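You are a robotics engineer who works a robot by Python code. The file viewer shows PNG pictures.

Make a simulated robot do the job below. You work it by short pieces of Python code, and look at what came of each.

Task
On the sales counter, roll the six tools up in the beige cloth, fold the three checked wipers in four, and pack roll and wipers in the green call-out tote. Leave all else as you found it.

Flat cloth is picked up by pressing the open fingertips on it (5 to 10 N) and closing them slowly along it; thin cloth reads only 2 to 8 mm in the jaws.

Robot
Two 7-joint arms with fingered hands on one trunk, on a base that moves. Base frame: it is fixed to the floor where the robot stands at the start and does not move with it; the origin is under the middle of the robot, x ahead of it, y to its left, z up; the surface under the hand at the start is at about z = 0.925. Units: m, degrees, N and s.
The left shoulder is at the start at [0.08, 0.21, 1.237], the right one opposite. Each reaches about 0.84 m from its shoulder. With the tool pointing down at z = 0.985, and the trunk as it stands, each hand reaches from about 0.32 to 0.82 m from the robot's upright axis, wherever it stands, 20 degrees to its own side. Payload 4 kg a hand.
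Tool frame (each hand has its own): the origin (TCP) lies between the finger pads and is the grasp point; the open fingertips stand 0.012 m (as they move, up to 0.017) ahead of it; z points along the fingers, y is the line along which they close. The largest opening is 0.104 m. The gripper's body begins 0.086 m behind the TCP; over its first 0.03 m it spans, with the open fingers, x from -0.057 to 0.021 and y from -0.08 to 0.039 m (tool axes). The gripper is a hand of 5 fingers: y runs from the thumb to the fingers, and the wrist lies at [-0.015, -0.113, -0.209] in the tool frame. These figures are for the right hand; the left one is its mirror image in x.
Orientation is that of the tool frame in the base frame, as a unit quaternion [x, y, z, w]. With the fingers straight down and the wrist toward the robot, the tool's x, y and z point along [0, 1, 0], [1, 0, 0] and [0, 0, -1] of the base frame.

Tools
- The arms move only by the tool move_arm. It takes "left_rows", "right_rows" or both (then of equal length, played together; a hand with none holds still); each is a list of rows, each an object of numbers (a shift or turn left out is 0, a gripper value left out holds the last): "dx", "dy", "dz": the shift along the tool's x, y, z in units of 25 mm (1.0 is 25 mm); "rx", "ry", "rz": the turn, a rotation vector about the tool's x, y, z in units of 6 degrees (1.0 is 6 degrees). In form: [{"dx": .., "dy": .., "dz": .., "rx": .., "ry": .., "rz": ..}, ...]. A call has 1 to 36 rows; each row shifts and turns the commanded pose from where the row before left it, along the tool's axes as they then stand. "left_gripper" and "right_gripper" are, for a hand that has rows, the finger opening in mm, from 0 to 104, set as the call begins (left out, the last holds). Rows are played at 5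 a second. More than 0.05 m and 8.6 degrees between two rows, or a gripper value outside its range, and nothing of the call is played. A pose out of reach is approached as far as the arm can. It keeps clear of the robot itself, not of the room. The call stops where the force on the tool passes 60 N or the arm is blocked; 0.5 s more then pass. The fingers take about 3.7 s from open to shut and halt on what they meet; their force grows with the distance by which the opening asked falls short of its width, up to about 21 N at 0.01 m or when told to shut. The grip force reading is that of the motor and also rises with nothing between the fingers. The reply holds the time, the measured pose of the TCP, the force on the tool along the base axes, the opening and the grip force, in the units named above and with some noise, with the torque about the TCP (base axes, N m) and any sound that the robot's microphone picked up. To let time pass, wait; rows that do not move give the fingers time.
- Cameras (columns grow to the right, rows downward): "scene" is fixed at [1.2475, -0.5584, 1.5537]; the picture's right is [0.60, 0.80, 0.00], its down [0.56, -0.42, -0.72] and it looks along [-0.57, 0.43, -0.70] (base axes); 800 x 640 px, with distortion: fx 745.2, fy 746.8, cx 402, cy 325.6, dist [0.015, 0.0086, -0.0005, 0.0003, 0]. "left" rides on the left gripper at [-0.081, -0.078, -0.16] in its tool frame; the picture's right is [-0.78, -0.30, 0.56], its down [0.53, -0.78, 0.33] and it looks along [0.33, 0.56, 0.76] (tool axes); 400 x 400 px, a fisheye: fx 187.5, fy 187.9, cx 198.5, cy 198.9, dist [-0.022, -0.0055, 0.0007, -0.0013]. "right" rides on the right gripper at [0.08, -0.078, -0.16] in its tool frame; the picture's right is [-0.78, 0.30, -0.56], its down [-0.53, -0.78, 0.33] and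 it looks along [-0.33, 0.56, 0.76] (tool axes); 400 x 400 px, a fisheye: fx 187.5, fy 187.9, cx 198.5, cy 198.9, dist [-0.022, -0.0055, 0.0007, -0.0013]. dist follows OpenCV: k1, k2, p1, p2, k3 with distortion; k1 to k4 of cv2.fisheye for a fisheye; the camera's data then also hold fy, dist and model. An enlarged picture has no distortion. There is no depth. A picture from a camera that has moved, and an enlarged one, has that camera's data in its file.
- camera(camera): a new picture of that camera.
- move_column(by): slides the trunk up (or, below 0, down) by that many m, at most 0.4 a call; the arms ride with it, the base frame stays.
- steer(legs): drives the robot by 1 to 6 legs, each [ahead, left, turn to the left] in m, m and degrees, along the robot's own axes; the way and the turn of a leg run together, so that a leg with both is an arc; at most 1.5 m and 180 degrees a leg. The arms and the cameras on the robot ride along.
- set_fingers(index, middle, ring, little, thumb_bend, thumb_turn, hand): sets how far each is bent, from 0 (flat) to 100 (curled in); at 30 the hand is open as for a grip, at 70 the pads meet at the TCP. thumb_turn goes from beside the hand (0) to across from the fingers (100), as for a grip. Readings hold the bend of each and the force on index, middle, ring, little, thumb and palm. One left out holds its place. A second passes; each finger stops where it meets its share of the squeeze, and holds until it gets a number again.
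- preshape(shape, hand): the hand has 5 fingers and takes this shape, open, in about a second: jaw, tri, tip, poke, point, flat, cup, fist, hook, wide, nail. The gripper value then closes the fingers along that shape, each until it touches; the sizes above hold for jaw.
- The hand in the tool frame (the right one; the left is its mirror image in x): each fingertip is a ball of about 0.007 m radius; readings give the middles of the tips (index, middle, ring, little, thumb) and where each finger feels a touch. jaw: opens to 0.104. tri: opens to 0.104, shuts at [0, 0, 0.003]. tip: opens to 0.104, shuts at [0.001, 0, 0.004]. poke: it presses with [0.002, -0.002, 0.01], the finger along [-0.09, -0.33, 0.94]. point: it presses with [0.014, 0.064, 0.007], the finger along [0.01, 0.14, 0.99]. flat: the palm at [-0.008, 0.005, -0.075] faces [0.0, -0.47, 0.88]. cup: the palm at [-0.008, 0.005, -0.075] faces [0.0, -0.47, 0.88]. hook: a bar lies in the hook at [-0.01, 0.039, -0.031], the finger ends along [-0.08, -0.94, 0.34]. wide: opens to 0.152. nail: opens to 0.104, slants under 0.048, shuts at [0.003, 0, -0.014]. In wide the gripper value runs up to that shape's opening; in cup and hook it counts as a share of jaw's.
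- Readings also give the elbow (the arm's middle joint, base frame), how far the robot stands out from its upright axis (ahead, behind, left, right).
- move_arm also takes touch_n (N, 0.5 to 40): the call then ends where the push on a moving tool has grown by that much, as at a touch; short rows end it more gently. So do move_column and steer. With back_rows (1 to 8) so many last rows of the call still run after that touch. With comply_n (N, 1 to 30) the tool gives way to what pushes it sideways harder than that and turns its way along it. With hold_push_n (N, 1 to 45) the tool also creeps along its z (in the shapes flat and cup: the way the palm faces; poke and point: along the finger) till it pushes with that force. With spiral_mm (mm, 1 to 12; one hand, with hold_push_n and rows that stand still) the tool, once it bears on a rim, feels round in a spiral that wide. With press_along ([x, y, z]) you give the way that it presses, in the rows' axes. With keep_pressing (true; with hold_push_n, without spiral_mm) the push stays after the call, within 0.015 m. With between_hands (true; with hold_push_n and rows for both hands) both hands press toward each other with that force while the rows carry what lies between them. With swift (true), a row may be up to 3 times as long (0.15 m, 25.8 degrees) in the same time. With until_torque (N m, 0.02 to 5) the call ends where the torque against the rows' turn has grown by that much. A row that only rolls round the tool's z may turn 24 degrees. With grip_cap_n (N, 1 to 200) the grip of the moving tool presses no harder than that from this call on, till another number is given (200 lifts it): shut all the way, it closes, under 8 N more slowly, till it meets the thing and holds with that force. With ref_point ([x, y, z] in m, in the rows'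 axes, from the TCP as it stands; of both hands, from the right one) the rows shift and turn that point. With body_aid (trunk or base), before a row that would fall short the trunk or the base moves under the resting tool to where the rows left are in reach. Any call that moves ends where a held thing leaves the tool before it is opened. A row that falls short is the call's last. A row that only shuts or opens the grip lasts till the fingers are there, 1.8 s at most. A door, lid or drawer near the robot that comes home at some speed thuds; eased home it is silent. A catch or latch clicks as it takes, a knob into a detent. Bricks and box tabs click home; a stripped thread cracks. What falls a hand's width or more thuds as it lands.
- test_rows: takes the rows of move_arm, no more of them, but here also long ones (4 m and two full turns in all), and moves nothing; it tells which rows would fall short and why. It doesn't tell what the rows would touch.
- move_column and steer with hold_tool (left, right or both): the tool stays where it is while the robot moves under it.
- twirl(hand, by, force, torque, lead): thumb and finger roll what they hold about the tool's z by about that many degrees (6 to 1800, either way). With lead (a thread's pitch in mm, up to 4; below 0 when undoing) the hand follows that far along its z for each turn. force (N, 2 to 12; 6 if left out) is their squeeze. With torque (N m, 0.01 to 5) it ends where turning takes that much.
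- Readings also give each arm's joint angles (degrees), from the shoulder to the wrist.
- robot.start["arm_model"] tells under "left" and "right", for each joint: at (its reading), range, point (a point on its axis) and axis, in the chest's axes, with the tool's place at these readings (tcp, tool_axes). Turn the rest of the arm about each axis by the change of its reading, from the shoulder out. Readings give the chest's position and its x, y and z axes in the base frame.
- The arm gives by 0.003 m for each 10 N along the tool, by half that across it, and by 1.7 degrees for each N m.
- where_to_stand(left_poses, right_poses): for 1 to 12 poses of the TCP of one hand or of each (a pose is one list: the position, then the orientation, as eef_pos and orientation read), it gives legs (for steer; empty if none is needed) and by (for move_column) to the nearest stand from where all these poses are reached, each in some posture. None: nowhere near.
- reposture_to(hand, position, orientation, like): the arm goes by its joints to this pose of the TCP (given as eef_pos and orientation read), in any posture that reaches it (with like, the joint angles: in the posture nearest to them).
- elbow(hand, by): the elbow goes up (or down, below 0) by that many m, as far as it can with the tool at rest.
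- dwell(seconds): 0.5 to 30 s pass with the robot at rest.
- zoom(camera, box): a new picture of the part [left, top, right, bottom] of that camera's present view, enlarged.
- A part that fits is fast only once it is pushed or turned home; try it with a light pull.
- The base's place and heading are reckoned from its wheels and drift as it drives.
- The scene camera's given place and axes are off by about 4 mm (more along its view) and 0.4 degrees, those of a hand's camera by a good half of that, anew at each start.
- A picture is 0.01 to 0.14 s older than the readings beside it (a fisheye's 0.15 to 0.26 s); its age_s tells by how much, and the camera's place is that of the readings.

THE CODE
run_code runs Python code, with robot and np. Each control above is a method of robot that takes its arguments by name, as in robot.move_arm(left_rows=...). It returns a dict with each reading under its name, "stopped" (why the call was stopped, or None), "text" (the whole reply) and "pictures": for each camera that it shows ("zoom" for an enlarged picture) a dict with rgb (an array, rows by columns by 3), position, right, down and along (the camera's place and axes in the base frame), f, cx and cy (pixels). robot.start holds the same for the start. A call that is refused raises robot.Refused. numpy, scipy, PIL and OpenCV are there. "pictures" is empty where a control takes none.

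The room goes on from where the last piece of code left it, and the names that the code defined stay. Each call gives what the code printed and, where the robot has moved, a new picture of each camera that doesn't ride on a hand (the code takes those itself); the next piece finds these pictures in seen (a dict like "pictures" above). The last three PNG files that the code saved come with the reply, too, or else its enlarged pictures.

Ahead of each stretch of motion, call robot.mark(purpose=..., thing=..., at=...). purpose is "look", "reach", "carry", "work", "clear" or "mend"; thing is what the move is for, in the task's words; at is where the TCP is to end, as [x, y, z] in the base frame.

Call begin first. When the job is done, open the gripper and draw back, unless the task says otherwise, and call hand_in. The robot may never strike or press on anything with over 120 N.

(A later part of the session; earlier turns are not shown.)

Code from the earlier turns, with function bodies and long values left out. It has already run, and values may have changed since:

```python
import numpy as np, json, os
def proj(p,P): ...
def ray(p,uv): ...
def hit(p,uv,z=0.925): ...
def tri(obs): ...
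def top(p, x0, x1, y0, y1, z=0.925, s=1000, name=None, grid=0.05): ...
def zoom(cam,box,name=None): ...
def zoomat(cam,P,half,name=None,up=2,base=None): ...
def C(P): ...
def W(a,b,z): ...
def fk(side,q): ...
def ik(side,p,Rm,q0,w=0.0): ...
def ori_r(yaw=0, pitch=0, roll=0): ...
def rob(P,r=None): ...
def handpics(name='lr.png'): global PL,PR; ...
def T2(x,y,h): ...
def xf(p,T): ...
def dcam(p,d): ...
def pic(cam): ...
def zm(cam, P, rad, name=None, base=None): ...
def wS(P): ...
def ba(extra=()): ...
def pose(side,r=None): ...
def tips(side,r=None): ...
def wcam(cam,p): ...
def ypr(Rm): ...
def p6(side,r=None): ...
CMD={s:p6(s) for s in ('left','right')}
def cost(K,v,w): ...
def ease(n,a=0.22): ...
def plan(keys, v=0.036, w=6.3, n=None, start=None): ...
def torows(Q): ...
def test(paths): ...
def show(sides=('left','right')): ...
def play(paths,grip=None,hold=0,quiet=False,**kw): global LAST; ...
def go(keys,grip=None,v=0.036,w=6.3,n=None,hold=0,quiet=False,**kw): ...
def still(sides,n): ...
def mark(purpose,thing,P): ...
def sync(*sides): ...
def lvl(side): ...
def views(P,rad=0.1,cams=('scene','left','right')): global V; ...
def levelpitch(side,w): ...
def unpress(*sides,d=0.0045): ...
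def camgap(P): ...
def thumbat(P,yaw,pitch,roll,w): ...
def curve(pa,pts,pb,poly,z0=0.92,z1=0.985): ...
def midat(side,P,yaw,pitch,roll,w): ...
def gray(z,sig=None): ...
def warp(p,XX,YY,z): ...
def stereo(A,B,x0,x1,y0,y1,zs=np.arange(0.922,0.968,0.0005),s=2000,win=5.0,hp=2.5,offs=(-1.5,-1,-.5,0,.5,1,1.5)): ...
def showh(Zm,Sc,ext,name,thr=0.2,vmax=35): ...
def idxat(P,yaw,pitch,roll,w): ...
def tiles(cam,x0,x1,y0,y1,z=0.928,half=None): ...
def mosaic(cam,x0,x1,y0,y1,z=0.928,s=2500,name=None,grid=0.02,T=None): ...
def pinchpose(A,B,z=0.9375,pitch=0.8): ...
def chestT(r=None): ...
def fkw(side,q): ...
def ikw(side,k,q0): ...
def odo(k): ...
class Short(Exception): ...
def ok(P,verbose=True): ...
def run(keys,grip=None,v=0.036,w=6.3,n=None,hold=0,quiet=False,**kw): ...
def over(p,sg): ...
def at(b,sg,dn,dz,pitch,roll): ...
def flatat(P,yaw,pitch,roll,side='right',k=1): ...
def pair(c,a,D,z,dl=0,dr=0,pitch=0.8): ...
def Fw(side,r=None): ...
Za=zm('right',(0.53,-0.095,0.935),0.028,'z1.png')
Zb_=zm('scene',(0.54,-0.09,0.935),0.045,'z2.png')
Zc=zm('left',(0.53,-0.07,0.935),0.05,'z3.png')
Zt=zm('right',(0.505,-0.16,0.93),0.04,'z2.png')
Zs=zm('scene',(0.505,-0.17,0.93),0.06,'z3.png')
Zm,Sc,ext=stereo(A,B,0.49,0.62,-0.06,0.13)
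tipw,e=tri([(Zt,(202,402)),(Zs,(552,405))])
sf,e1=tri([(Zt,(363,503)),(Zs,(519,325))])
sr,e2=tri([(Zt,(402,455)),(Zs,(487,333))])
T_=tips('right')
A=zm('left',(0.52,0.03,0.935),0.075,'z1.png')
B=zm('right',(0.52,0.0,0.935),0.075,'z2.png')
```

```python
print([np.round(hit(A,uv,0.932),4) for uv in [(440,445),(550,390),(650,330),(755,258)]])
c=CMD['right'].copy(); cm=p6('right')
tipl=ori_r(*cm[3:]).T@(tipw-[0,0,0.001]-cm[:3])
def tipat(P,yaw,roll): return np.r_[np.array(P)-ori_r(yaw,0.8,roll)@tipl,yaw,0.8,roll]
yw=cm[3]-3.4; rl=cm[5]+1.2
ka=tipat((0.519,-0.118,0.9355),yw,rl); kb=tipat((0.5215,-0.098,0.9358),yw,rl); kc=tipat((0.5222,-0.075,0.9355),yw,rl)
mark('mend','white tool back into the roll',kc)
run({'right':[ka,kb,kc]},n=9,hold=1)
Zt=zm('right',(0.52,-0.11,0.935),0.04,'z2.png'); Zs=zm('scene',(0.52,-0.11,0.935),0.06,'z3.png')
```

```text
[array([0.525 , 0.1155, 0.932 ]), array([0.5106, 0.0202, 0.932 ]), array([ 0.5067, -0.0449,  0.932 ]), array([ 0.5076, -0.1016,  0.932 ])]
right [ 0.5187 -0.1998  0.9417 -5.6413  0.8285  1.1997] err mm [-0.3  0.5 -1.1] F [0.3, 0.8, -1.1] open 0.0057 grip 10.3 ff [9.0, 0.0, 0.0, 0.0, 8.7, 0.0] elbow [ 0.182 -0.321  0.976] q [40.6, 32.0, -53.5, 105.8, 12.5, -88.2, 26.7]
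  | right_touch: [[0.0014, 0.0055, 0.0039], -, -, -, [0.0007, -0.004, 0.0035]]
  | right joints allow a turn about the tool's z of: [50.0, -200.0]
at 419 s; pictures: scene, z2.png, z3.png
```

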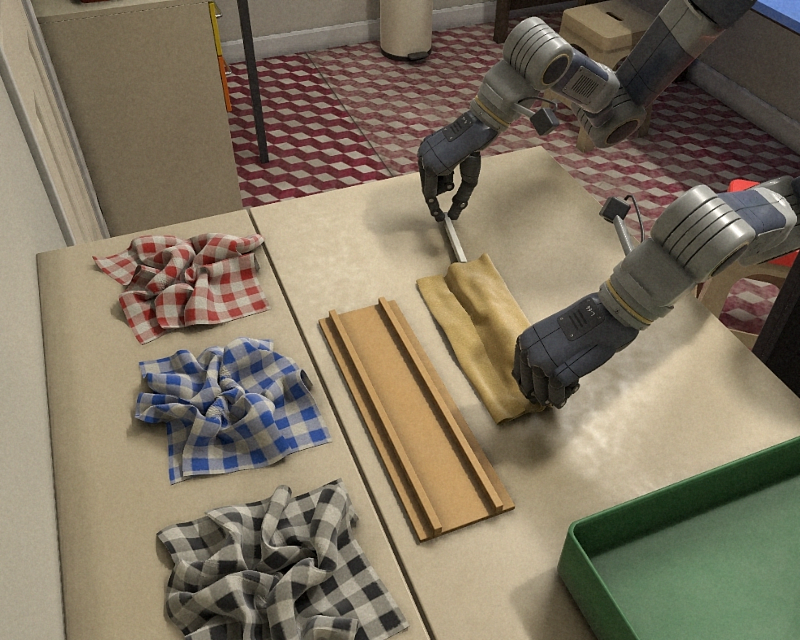

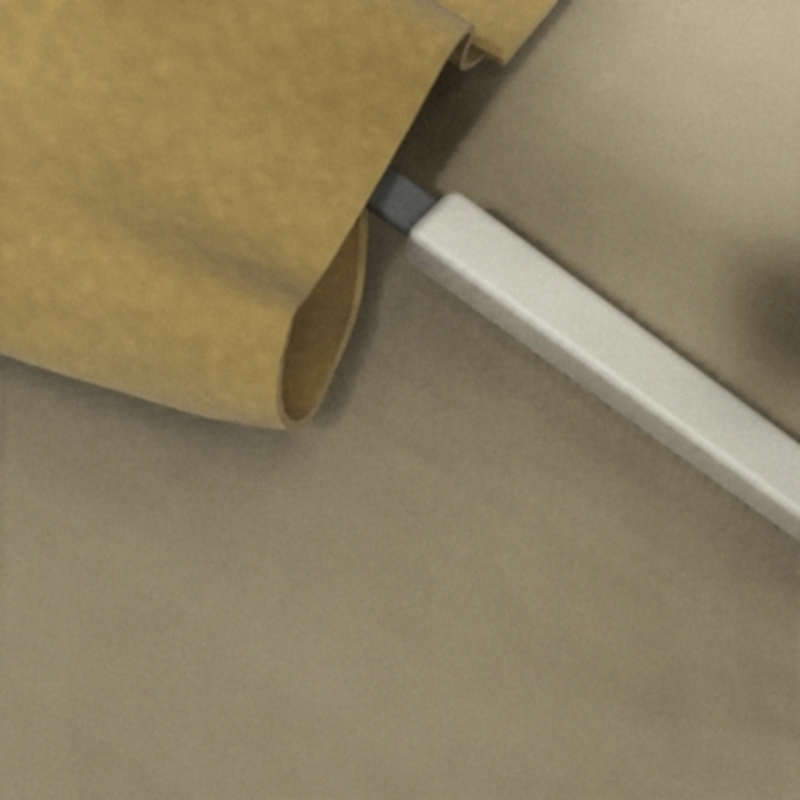

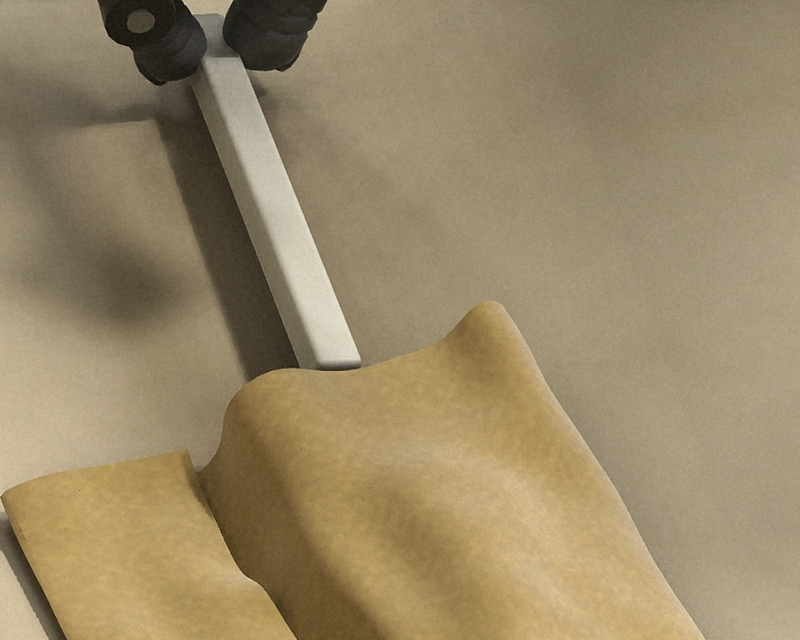

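```python
sf,e1=tri([(Zt,(411,236)),(Zs,(360,362))]); sr,e2=tri([(Zt,(455,195)),(Zs,(318,364))]); print(sf,e1,sr,e2)
T_=tips('right'); g=(T_[0]+T_[4])/2; d=(sf+sr)/2-g; print(g,np.degrees(np.arctan2(d[0],d[1])))
d[2]=0; d/=np.linalg.norm(d)
k=CMD['right']+np.r_[-d*0.024,0,0,0]
mark('mend','white tool back into the roll',k)
run({'right':[k]},n=4,hold=1)
Zt=zm('right',(0.52,-0.125,0.935),0.04,'z2.png'); Zs=zm('scene',(0.52,-0.13,0.935),0.06,'z3.png')
```

```text
[ 0.5351 -0.0955  0.94  ] [2.288707034353923e-05, 2.2887070343498793e-05] [ 0.5429 -0.0972  0.9405] [3.824969730631861e-05, 3.824969730629157e-05]
[ 0.5184 -0.1985  0.9385] 11.383809076448939
right [ 0.5141 -0.2235  0.9424 -5.6419  0.8079  1.3124] err mm [-0.2  0.3 -0.4] F [-0.1, -1.6, 0.0] open 0.0057 grip 10.1 ff [9.2, 0.0, 0.0, 0.1, 8.9, 0.1] elbow [ 0.171 -0.328  0.974] q [45.5, 31.4, -53.9, 106.7, 14.8, -87.5, 23.1]
  | right_touch: [[0.0008, 0.0051, 0.0037], -, -, -, [-0.0006, -0.0041, 0.0033]]
  | right joints allow a turn about the tool's z of: [60.0, -200.0]
at 421 s; pictures: scene, z2.png, z3.png
```

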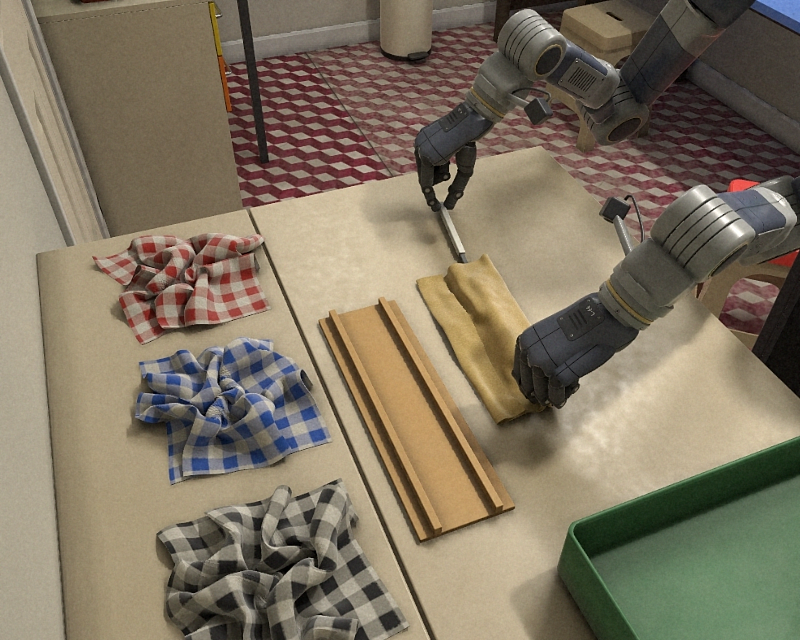

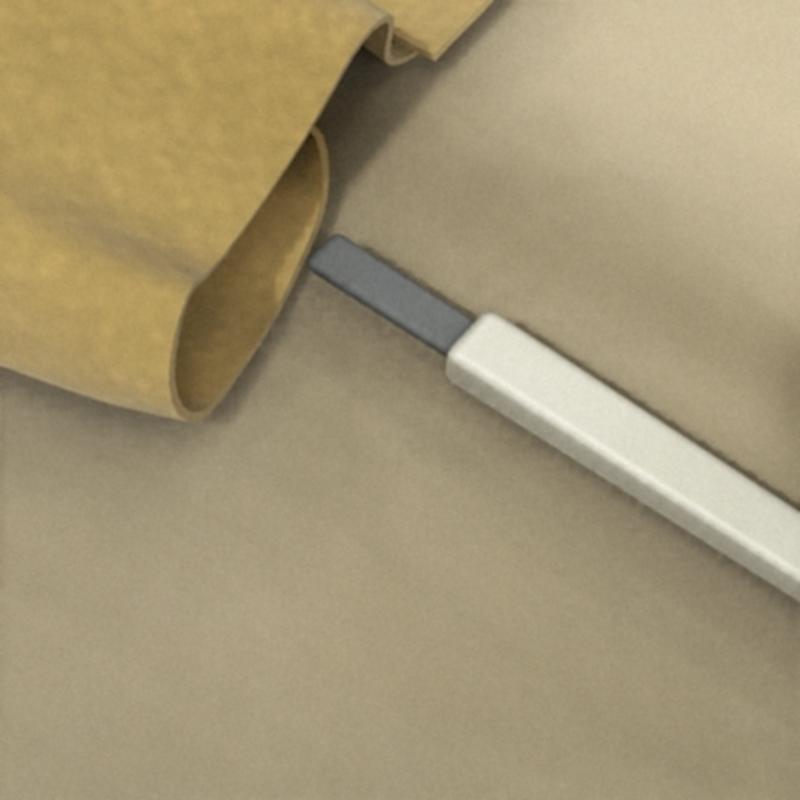

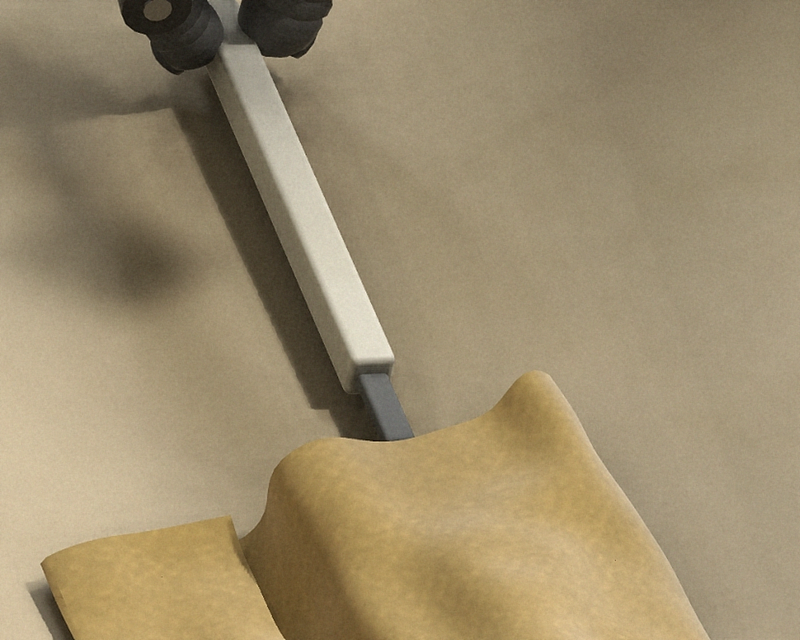

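```python
sf,e1=tri([(Zt,(449,355)),(Zs,(393,360))]); sr,e2=tri([(Zt,(488,315)),(Zs,(355,361))]); print(sf,e1,sr,e2)
T_=tips('right'); g=(T_[0]+T_[4])/2; sh=(sf+sr)/2; d=sh-g; ang=np.degrees(np.arctan2(d[0],d[1])); print(g,ang)
d[2]=0; d/=np.linalg.norm(d); tipw=sh+d*0.020-[0,0,0.0045]; print(tipw)
cm=p6('right'); tipl=ori_r(*cm[3:]).T@(tipw-cm[:3])
yw=cm[3]+ang-0.5; rl=cm[5]
ka=tipat((0.522,-0.104,0.9362),yw,rl); kb=tipat((0.521,-0.083,0.9362),yw,rl)
mark('mend','white tool back into the roll',kb)
run({'right':[ka,kb]},n=7,hold=1)
Zt=zm('right',(0.52,-0.115,0.935),0.04,'z2.png'); Zs=zm('scene',(0.52,-0.12,0.935),0.06,'z3.png')
```

```text
[ 0.5267 -0.1189  0.9358] [5.120084452787045e-05, 5.120084452788149e-05] [ 0.534  -0.1202  0.9367] [0.00010933995444529144, 0.0001093399544452358]
[ 0.5137 -0.2226  0.9392] 9.177811252862359
[ 0.5335 -0.0998  0.9318]
right [ 0.5204 -0.2084  0.9464  2.7983  0.9799  1.6042] err mm [-0.1 -0.2 -0.4] F [-2.6, -0.2, -0.2] open 0.0057 grip 10.1 ff [9.2, 0.0, 0.0, 0.1, 8.9, 0.0] elbow [ 0.178 -0.332  0.979] q [44.8, 33.3, -53.2, 105.1, 21.1, -85.4, 16.4]
  | right_touch: [[0.0013, 0.0049, 0.004], -, -, -, [0.0004, -0.0044, 0.0045]]
  | right joints allow a turn about the tool's z of: [60.0, -190.0]
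at 422 s; pictures: scene, z2.png, z3.png
```

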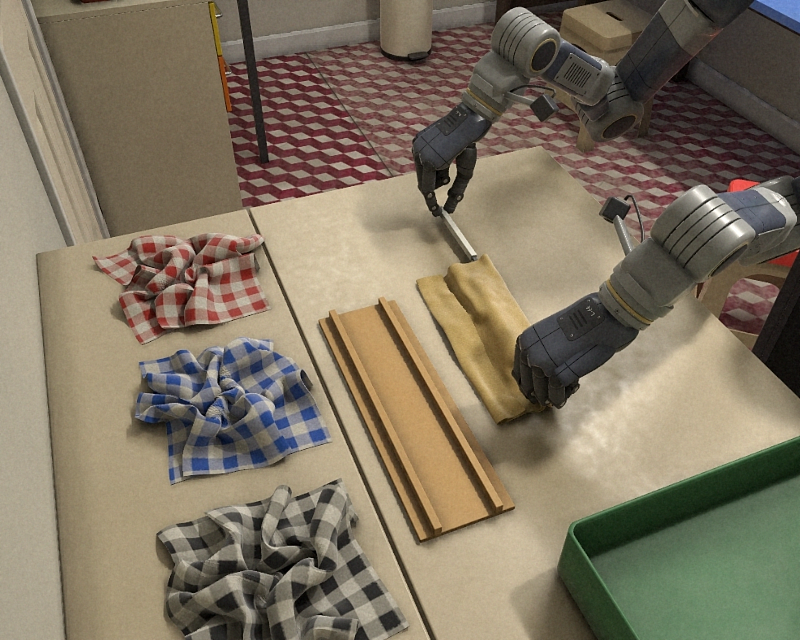

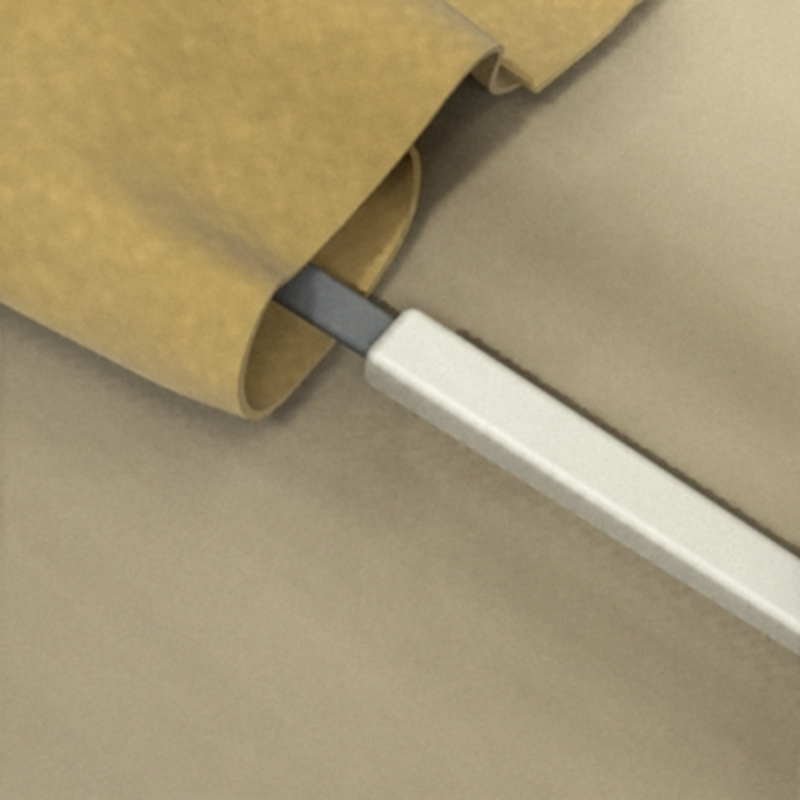

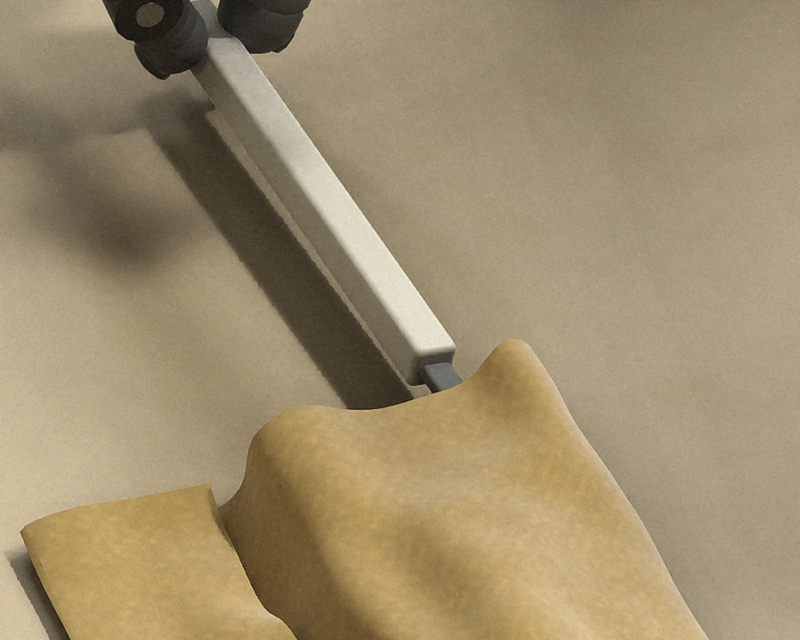

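```python
sf,e1=tri([(Zt,(368,358)),(Zs,(453,348))]); print(sf,e1)
k=CMD['right']+[0.0,0.045,-0.003,0,0,0]
mark('mend','white tool back into the roll',k)
run({'right':[CMD['right']+[0,0.018,0,0,0,0],k]},n=10,hold=1); print(Fw('right'))
Zt=zm('right',(0.52,-0.08,0.935),0.05,'z2.png'); Zs=zm('scene',(0.53,-0.06,0.935),0.08,'z3.png'); Zl=zm('left',(0.52,-0.04,0.935),0.06,'z1.png')
```

```text
[ 0.5176 -0.1034  0.94  ] [1.547404422856362e-05, 1.5474044228534814e-05]
right [ 0.5206 -0.1629  0.9437  2.7991  0.9922  1.4903] err mm [ 0.1  0.3 -0.1] F [-0.5, 0.6, 0.1] open 0.0064 grip 10.1 ff [8.6, 0.0, 0.0, 0.0, 8.4, 0.1] elbow [ 0.193 -0.324  0.982] q [38.4, 34.2, -55.9, 104.9, 17.2, -86.0, 24.4]
  | right_touch: [[0.0014, 0.0047, 0.0045], -, -, -, [-0.0013, -0.0044, 0.0046]]
  | right joints allow a turn about the tool's z of: [60.0, -200.0]
[-0.4 -0.6  0.1]
at 425 s; pictures: scene, z2.png, z3.png, z1.png
```

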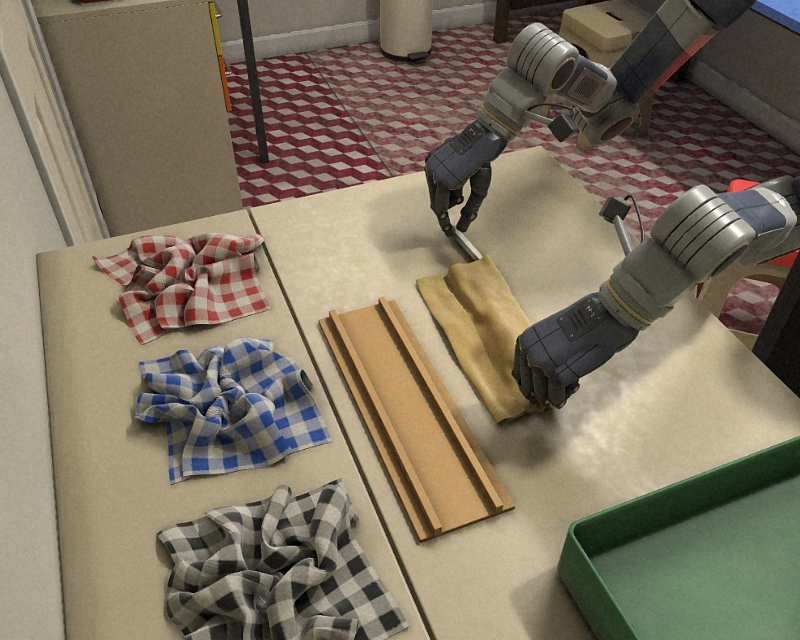

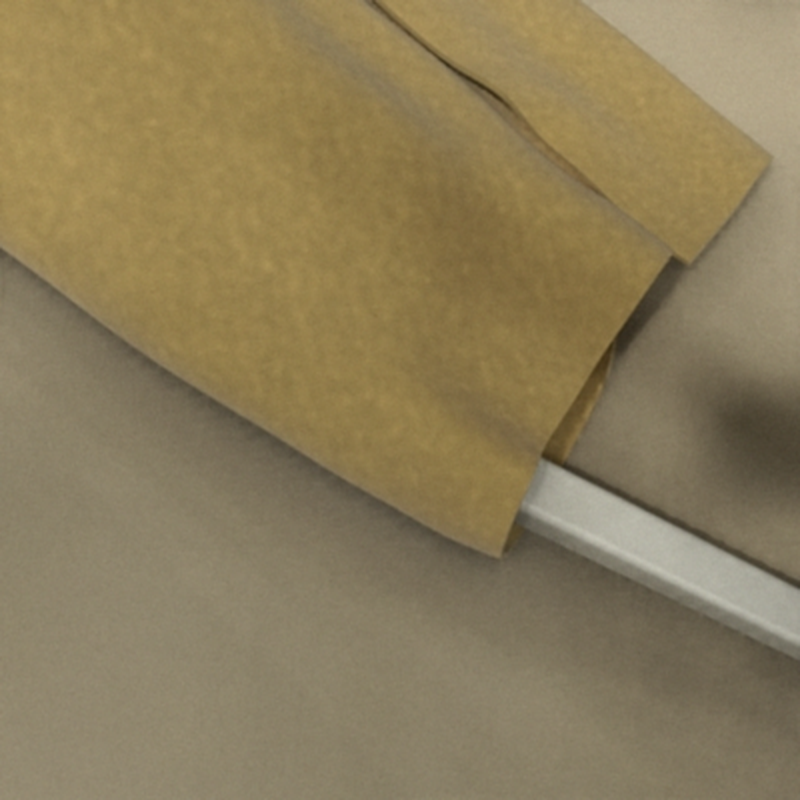

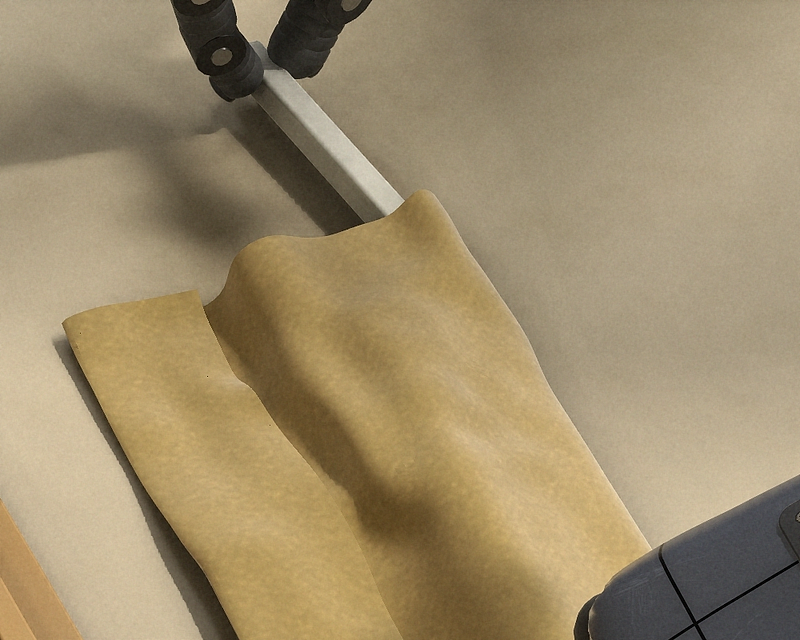

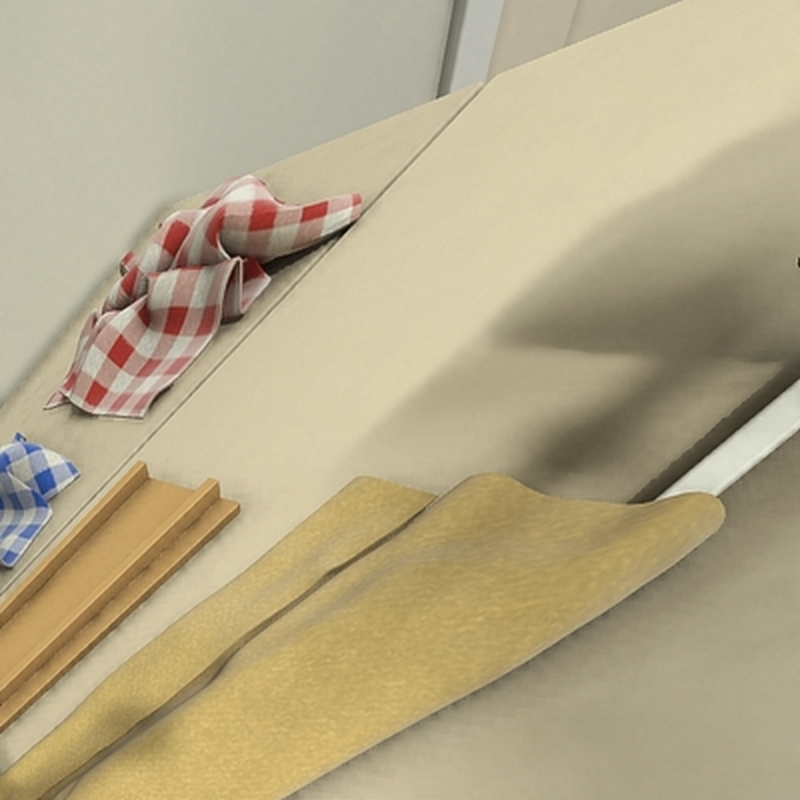

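```python
c=CMD['right'].copy()
k1=c+[-0.003,0.02,-0.001,-4,0,0]; k2=c+[-0.004,0.052,-0.003,-5.5,0,0]
mark('mend','white tool back into the roll',k2)
run({'right':[k1,k2]},n=12,hold=1); print(Fw('right'))
Zt=zm('right',(0.52,-0.05,0.935),0.06,'z2.png'); Zs=zm('scene',(0.53,-0.04,0.935),0.08,'z3.png'); Zl=zm('left',(0.52,-0.01,0.935),0.06,'z1.png')
```

```text
right [ 0.5165 -0.1111  0.9401 -2.5196  1.0352  1.5522] err mm [ 0.   0.1 -0.7] F [-0.6, 0.6, -0.4] open 0.0064 grip 10.0 ff [9.2, 0.0, 0.0, 0.0, 9.4, 0.0] elbow [ 0.216 -0.302  0.984] q [27.6, 34.8, -56.7, 103.7, 8.8, -89.8, 38.2]
  | right_touch: [[-0.0001, 0.0046, 0.0037], -, -, -, [-0.0011, -0.0036, 0.0041]]
  | right joints allow a turn about the tool's z of: [50.0, -210.0]
[-0.4 -0.7 -0.4]
at 428 s; pictures: scene, z2.png, z3.png, z1.png
```

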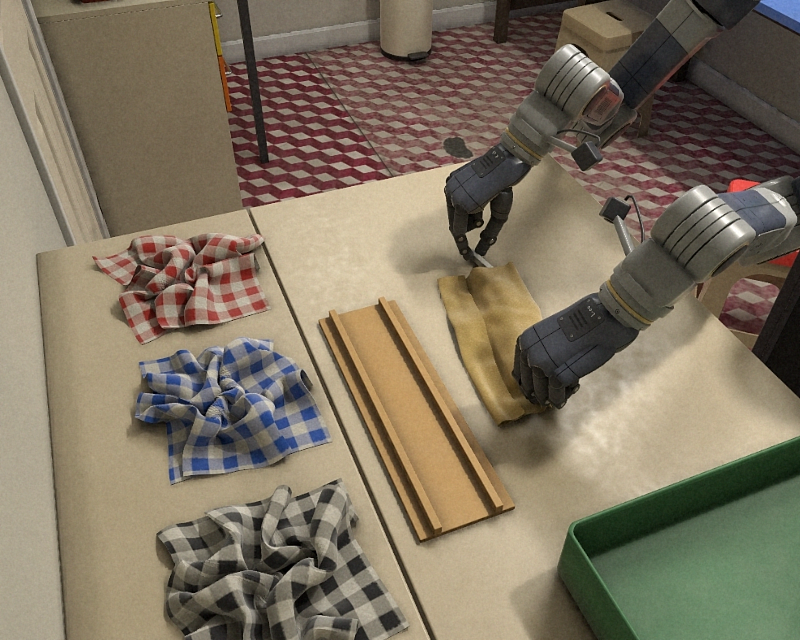

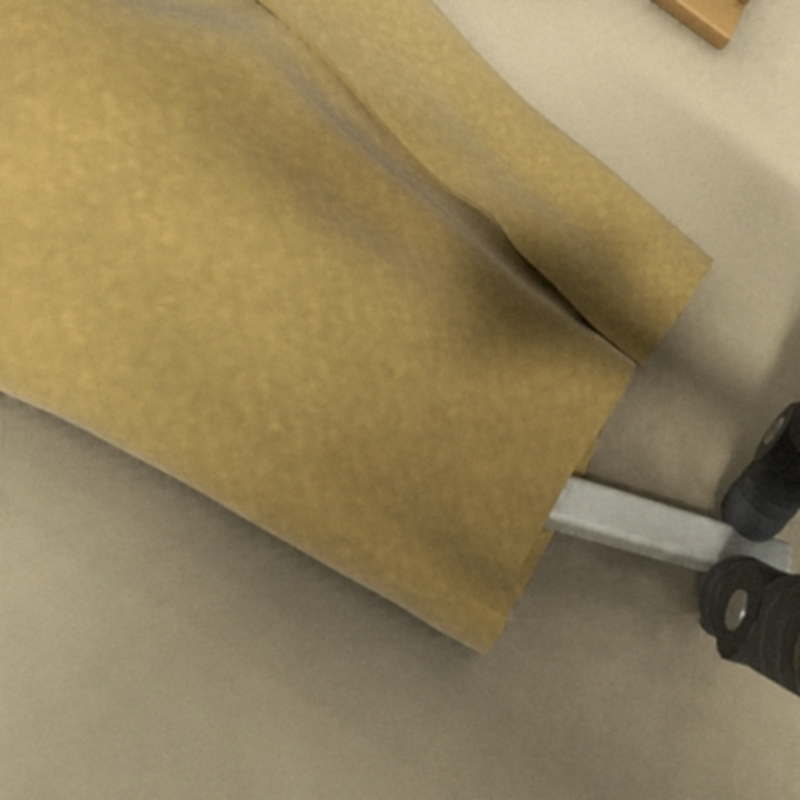

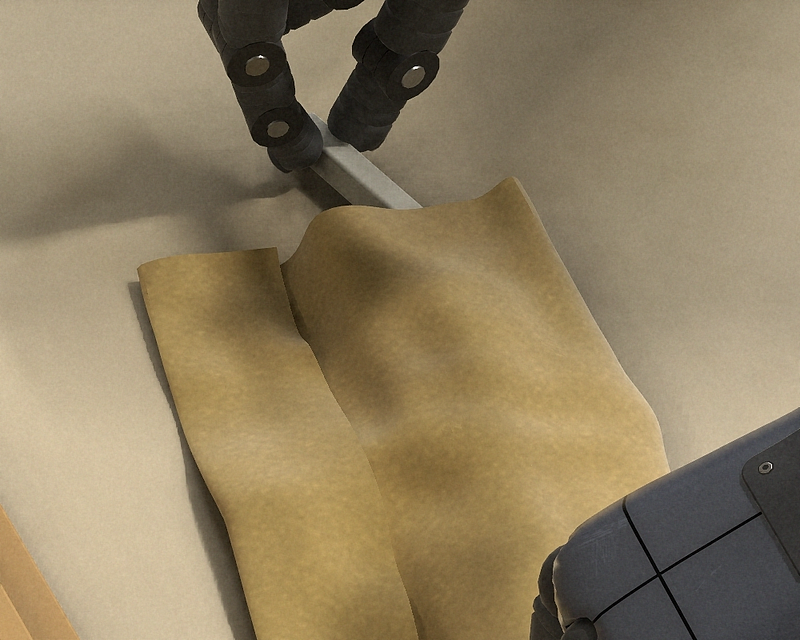

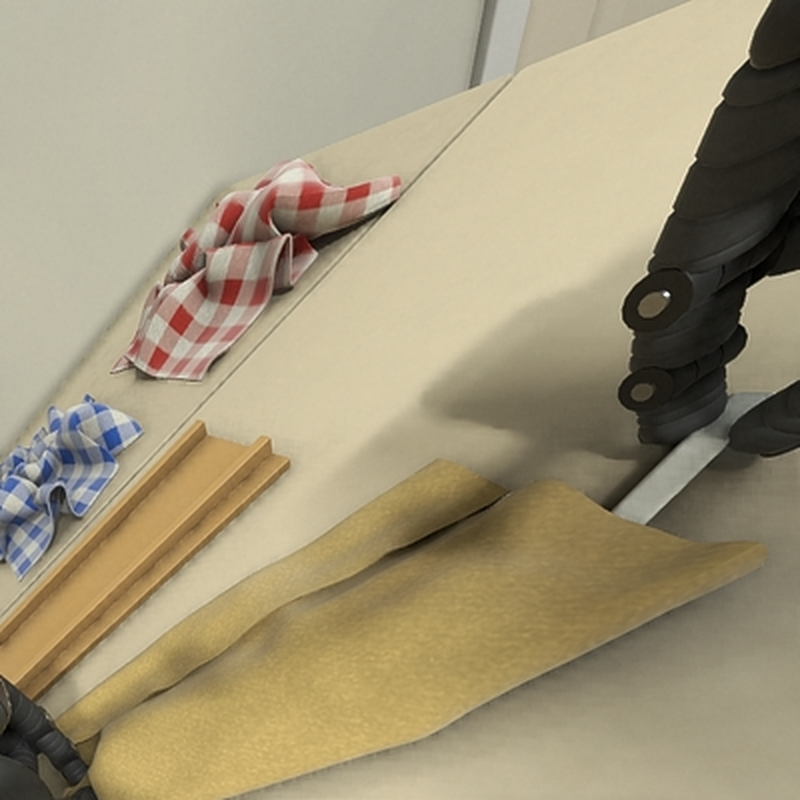

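```python
mosaic('right',0.44,0.62,-0.13,0.15,z=0.935,s=3500,name='m.png')
mosaic('left',0.44,0.62,-0.13,0.15,z=0.935,s=3500,name='m2.png');
A=zm('left',(0.52,0.02,0.935),0.075); B=zm('right',(0.52,0.02,0.935),0.075)
Zm,Sc,ext=stereo(A,B,0.46,0.60,-0.07,0.13); showh(Zm,Sc,ext,'z1.png')
```

```text
offset -0.5 score 0.47042605
at 428 s; pictures: m.png, m2.png, z1.png
```

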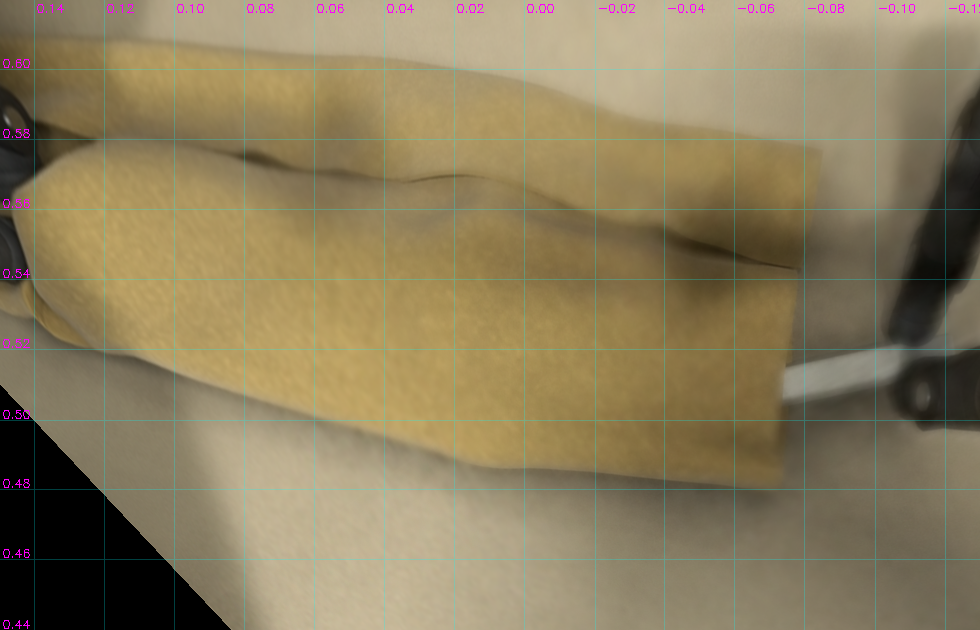

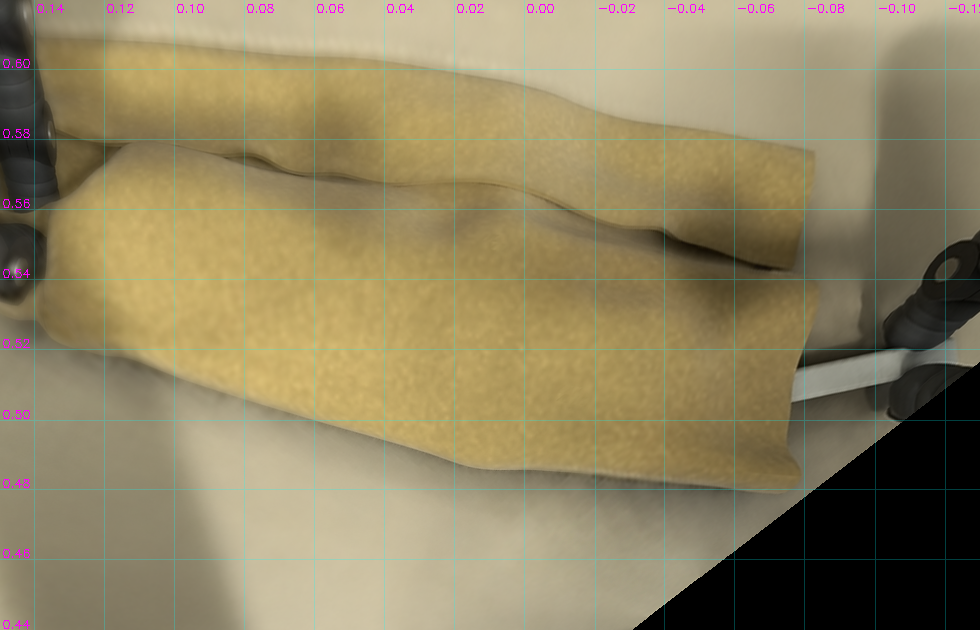

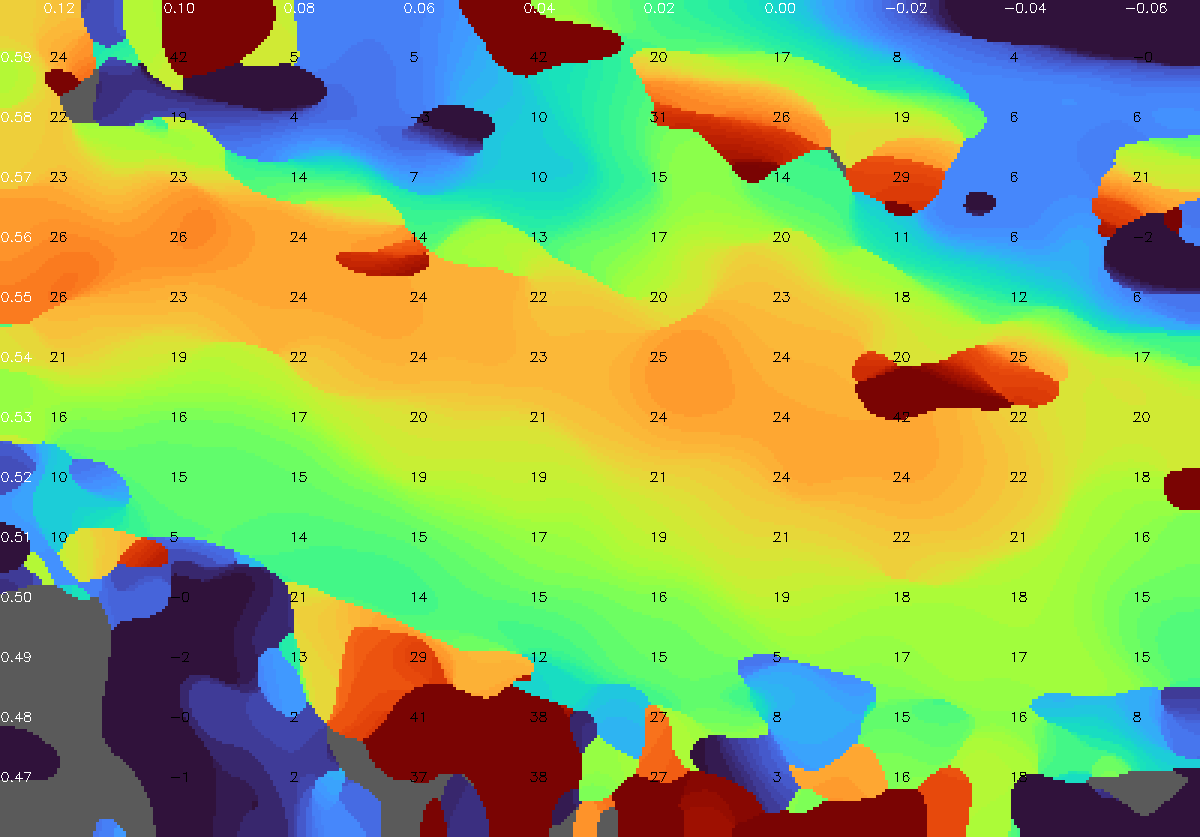

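```python
kl=CMD['left']+[-0.034,0.006,0.001,5,0,0]; kr=CMD['right']+[-0.026,-0.004,0.001,2,0,0]
mark('mend','white tool back into the roll',kr)
run({'left':[kl],'right':[kr]},n=8,hold=1); print(Fw('left'),Fw('right'))
mosaic('right',0.44,0.62,-0.13,0.15,z=0.935,s=3500,name='m.png')
zm('scene',(0.52,0.0,0.935),0.11,'z3.png');
```

```text
left [ 0.5205  0.1488  0.9403 -2.2789  0.6973 -0.0094] err mm [-0.   0.7  0. ] F [-0.6, -1.5, 0.8] open 0.0139 grip 9.3 ff [0.0, 0.0, 0.1, 0.0, 0.1, 0.1] elbow [0.171 0.049 0.998] q [-54.2, 38.9, 64.2, 104.4, -23.4, -82.8, -23.8]
right [ 0.4902 -0.1148  0.9412 -0.785   0.9136  1.7478] err mm [-0.2  0.5 -0.6] F [-1.1, 0.6, -0.5] open 0.0053 grip 9.8 ff [8.8, 0.1, 0.0, 0.0, 8.5, 0.0] elbow [ 0.194 -0.301  0.973] q [31.2, 30.6, -58.3, 109.5, 7.8, -91.3, 35.2]
  | right_touch: [[0.0006, 0.0049, 0.0044], -, -, -, [0.0008, -0.0032, 0.005]]
  | left joints allow a turn about the tool's z of: [70.0, -180.0]
  | right joints allow a turn about the tool's z of: [40.0, -220.0]
[ 1.6 -0.2  0.8] [-0.3 -1.2 -0.5]
at 430 s; pictures: scene, m.png, z3.png
```

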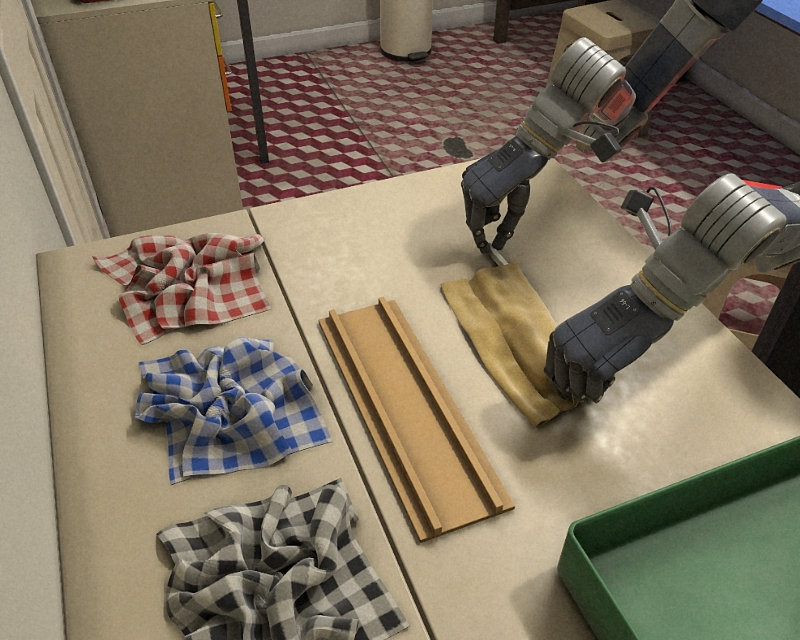

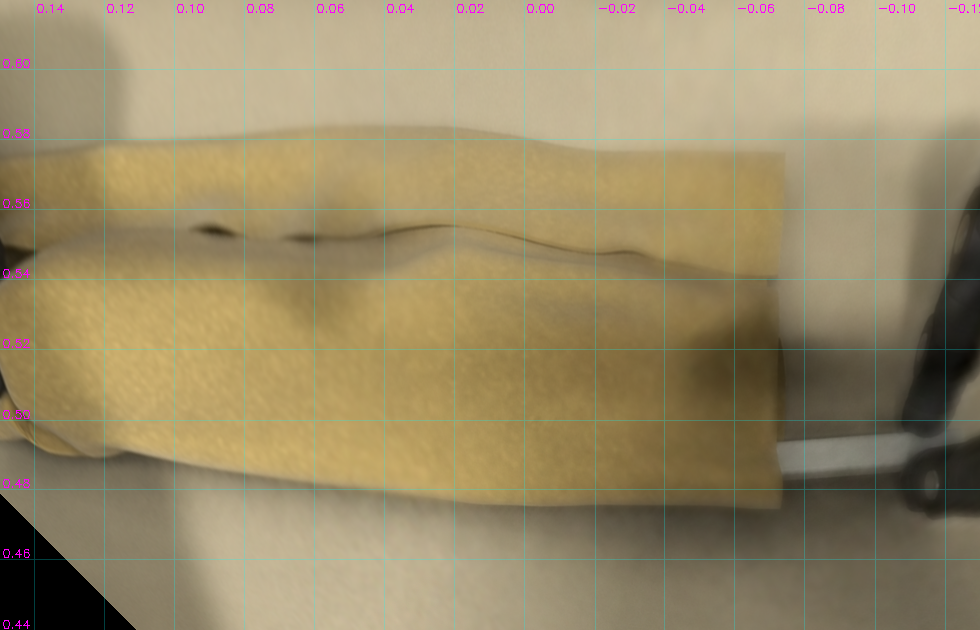

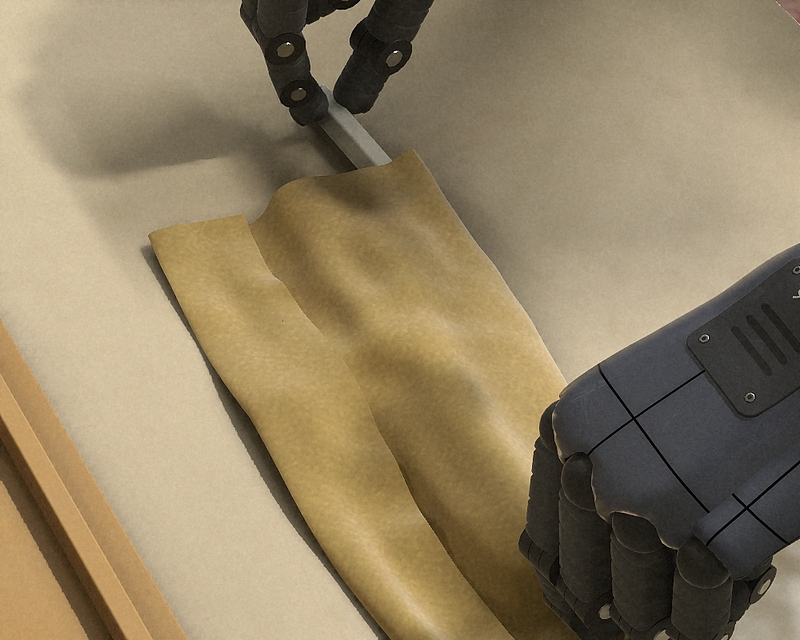

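```python
c=CMD['right'].copy()
k0=c+[-0.012,-0.002,0,-6,0,0]; k1=c+[-0.012,0.014,0,-7,8,0]; k2=c+[-0.011,0.030,0,-7,0,0]
mark('mend','white tool back into the roll',k2)
run({'right':[k0,k1,k2]},n=11,hold=1); print(Fw('left'),Fw('right'))
mosaic('right',0.44,0.62,-0.13,0.15,z=0.935,s=3500,name='m.png')
zm('scene',(0.52,0.0,0.935),0.11,'z3.png');
```

```text
right [ 0.4792 -0.0855  0.9429 -7.7583  1.1209  1.3959] err mm [-0.2 -0.3  1.1] F [-3.2, 0.1, 3.8] open 0.0057 grip 5.5 ff [4.0, 0.0, 0.0, 0.1, 2.4, 0.1] elbow [ 0.211 -0.285  0.976] q [22.5, 31.8, -58.9, 109.0, 0.8, -97.5, 47.6]
  | right_touch: [[0.0005, 0.0051, 0.0079], -, -, -, [-0.0015, 0.0006, 0.0064]]
  | right joints allow a turn about the tool's z of: [30.0, -230.0]
[1.2 1.5 1. ] [ 0.7 -3.1  3.8]
at 433 s; pictures: scene, m.png, z3.png
```

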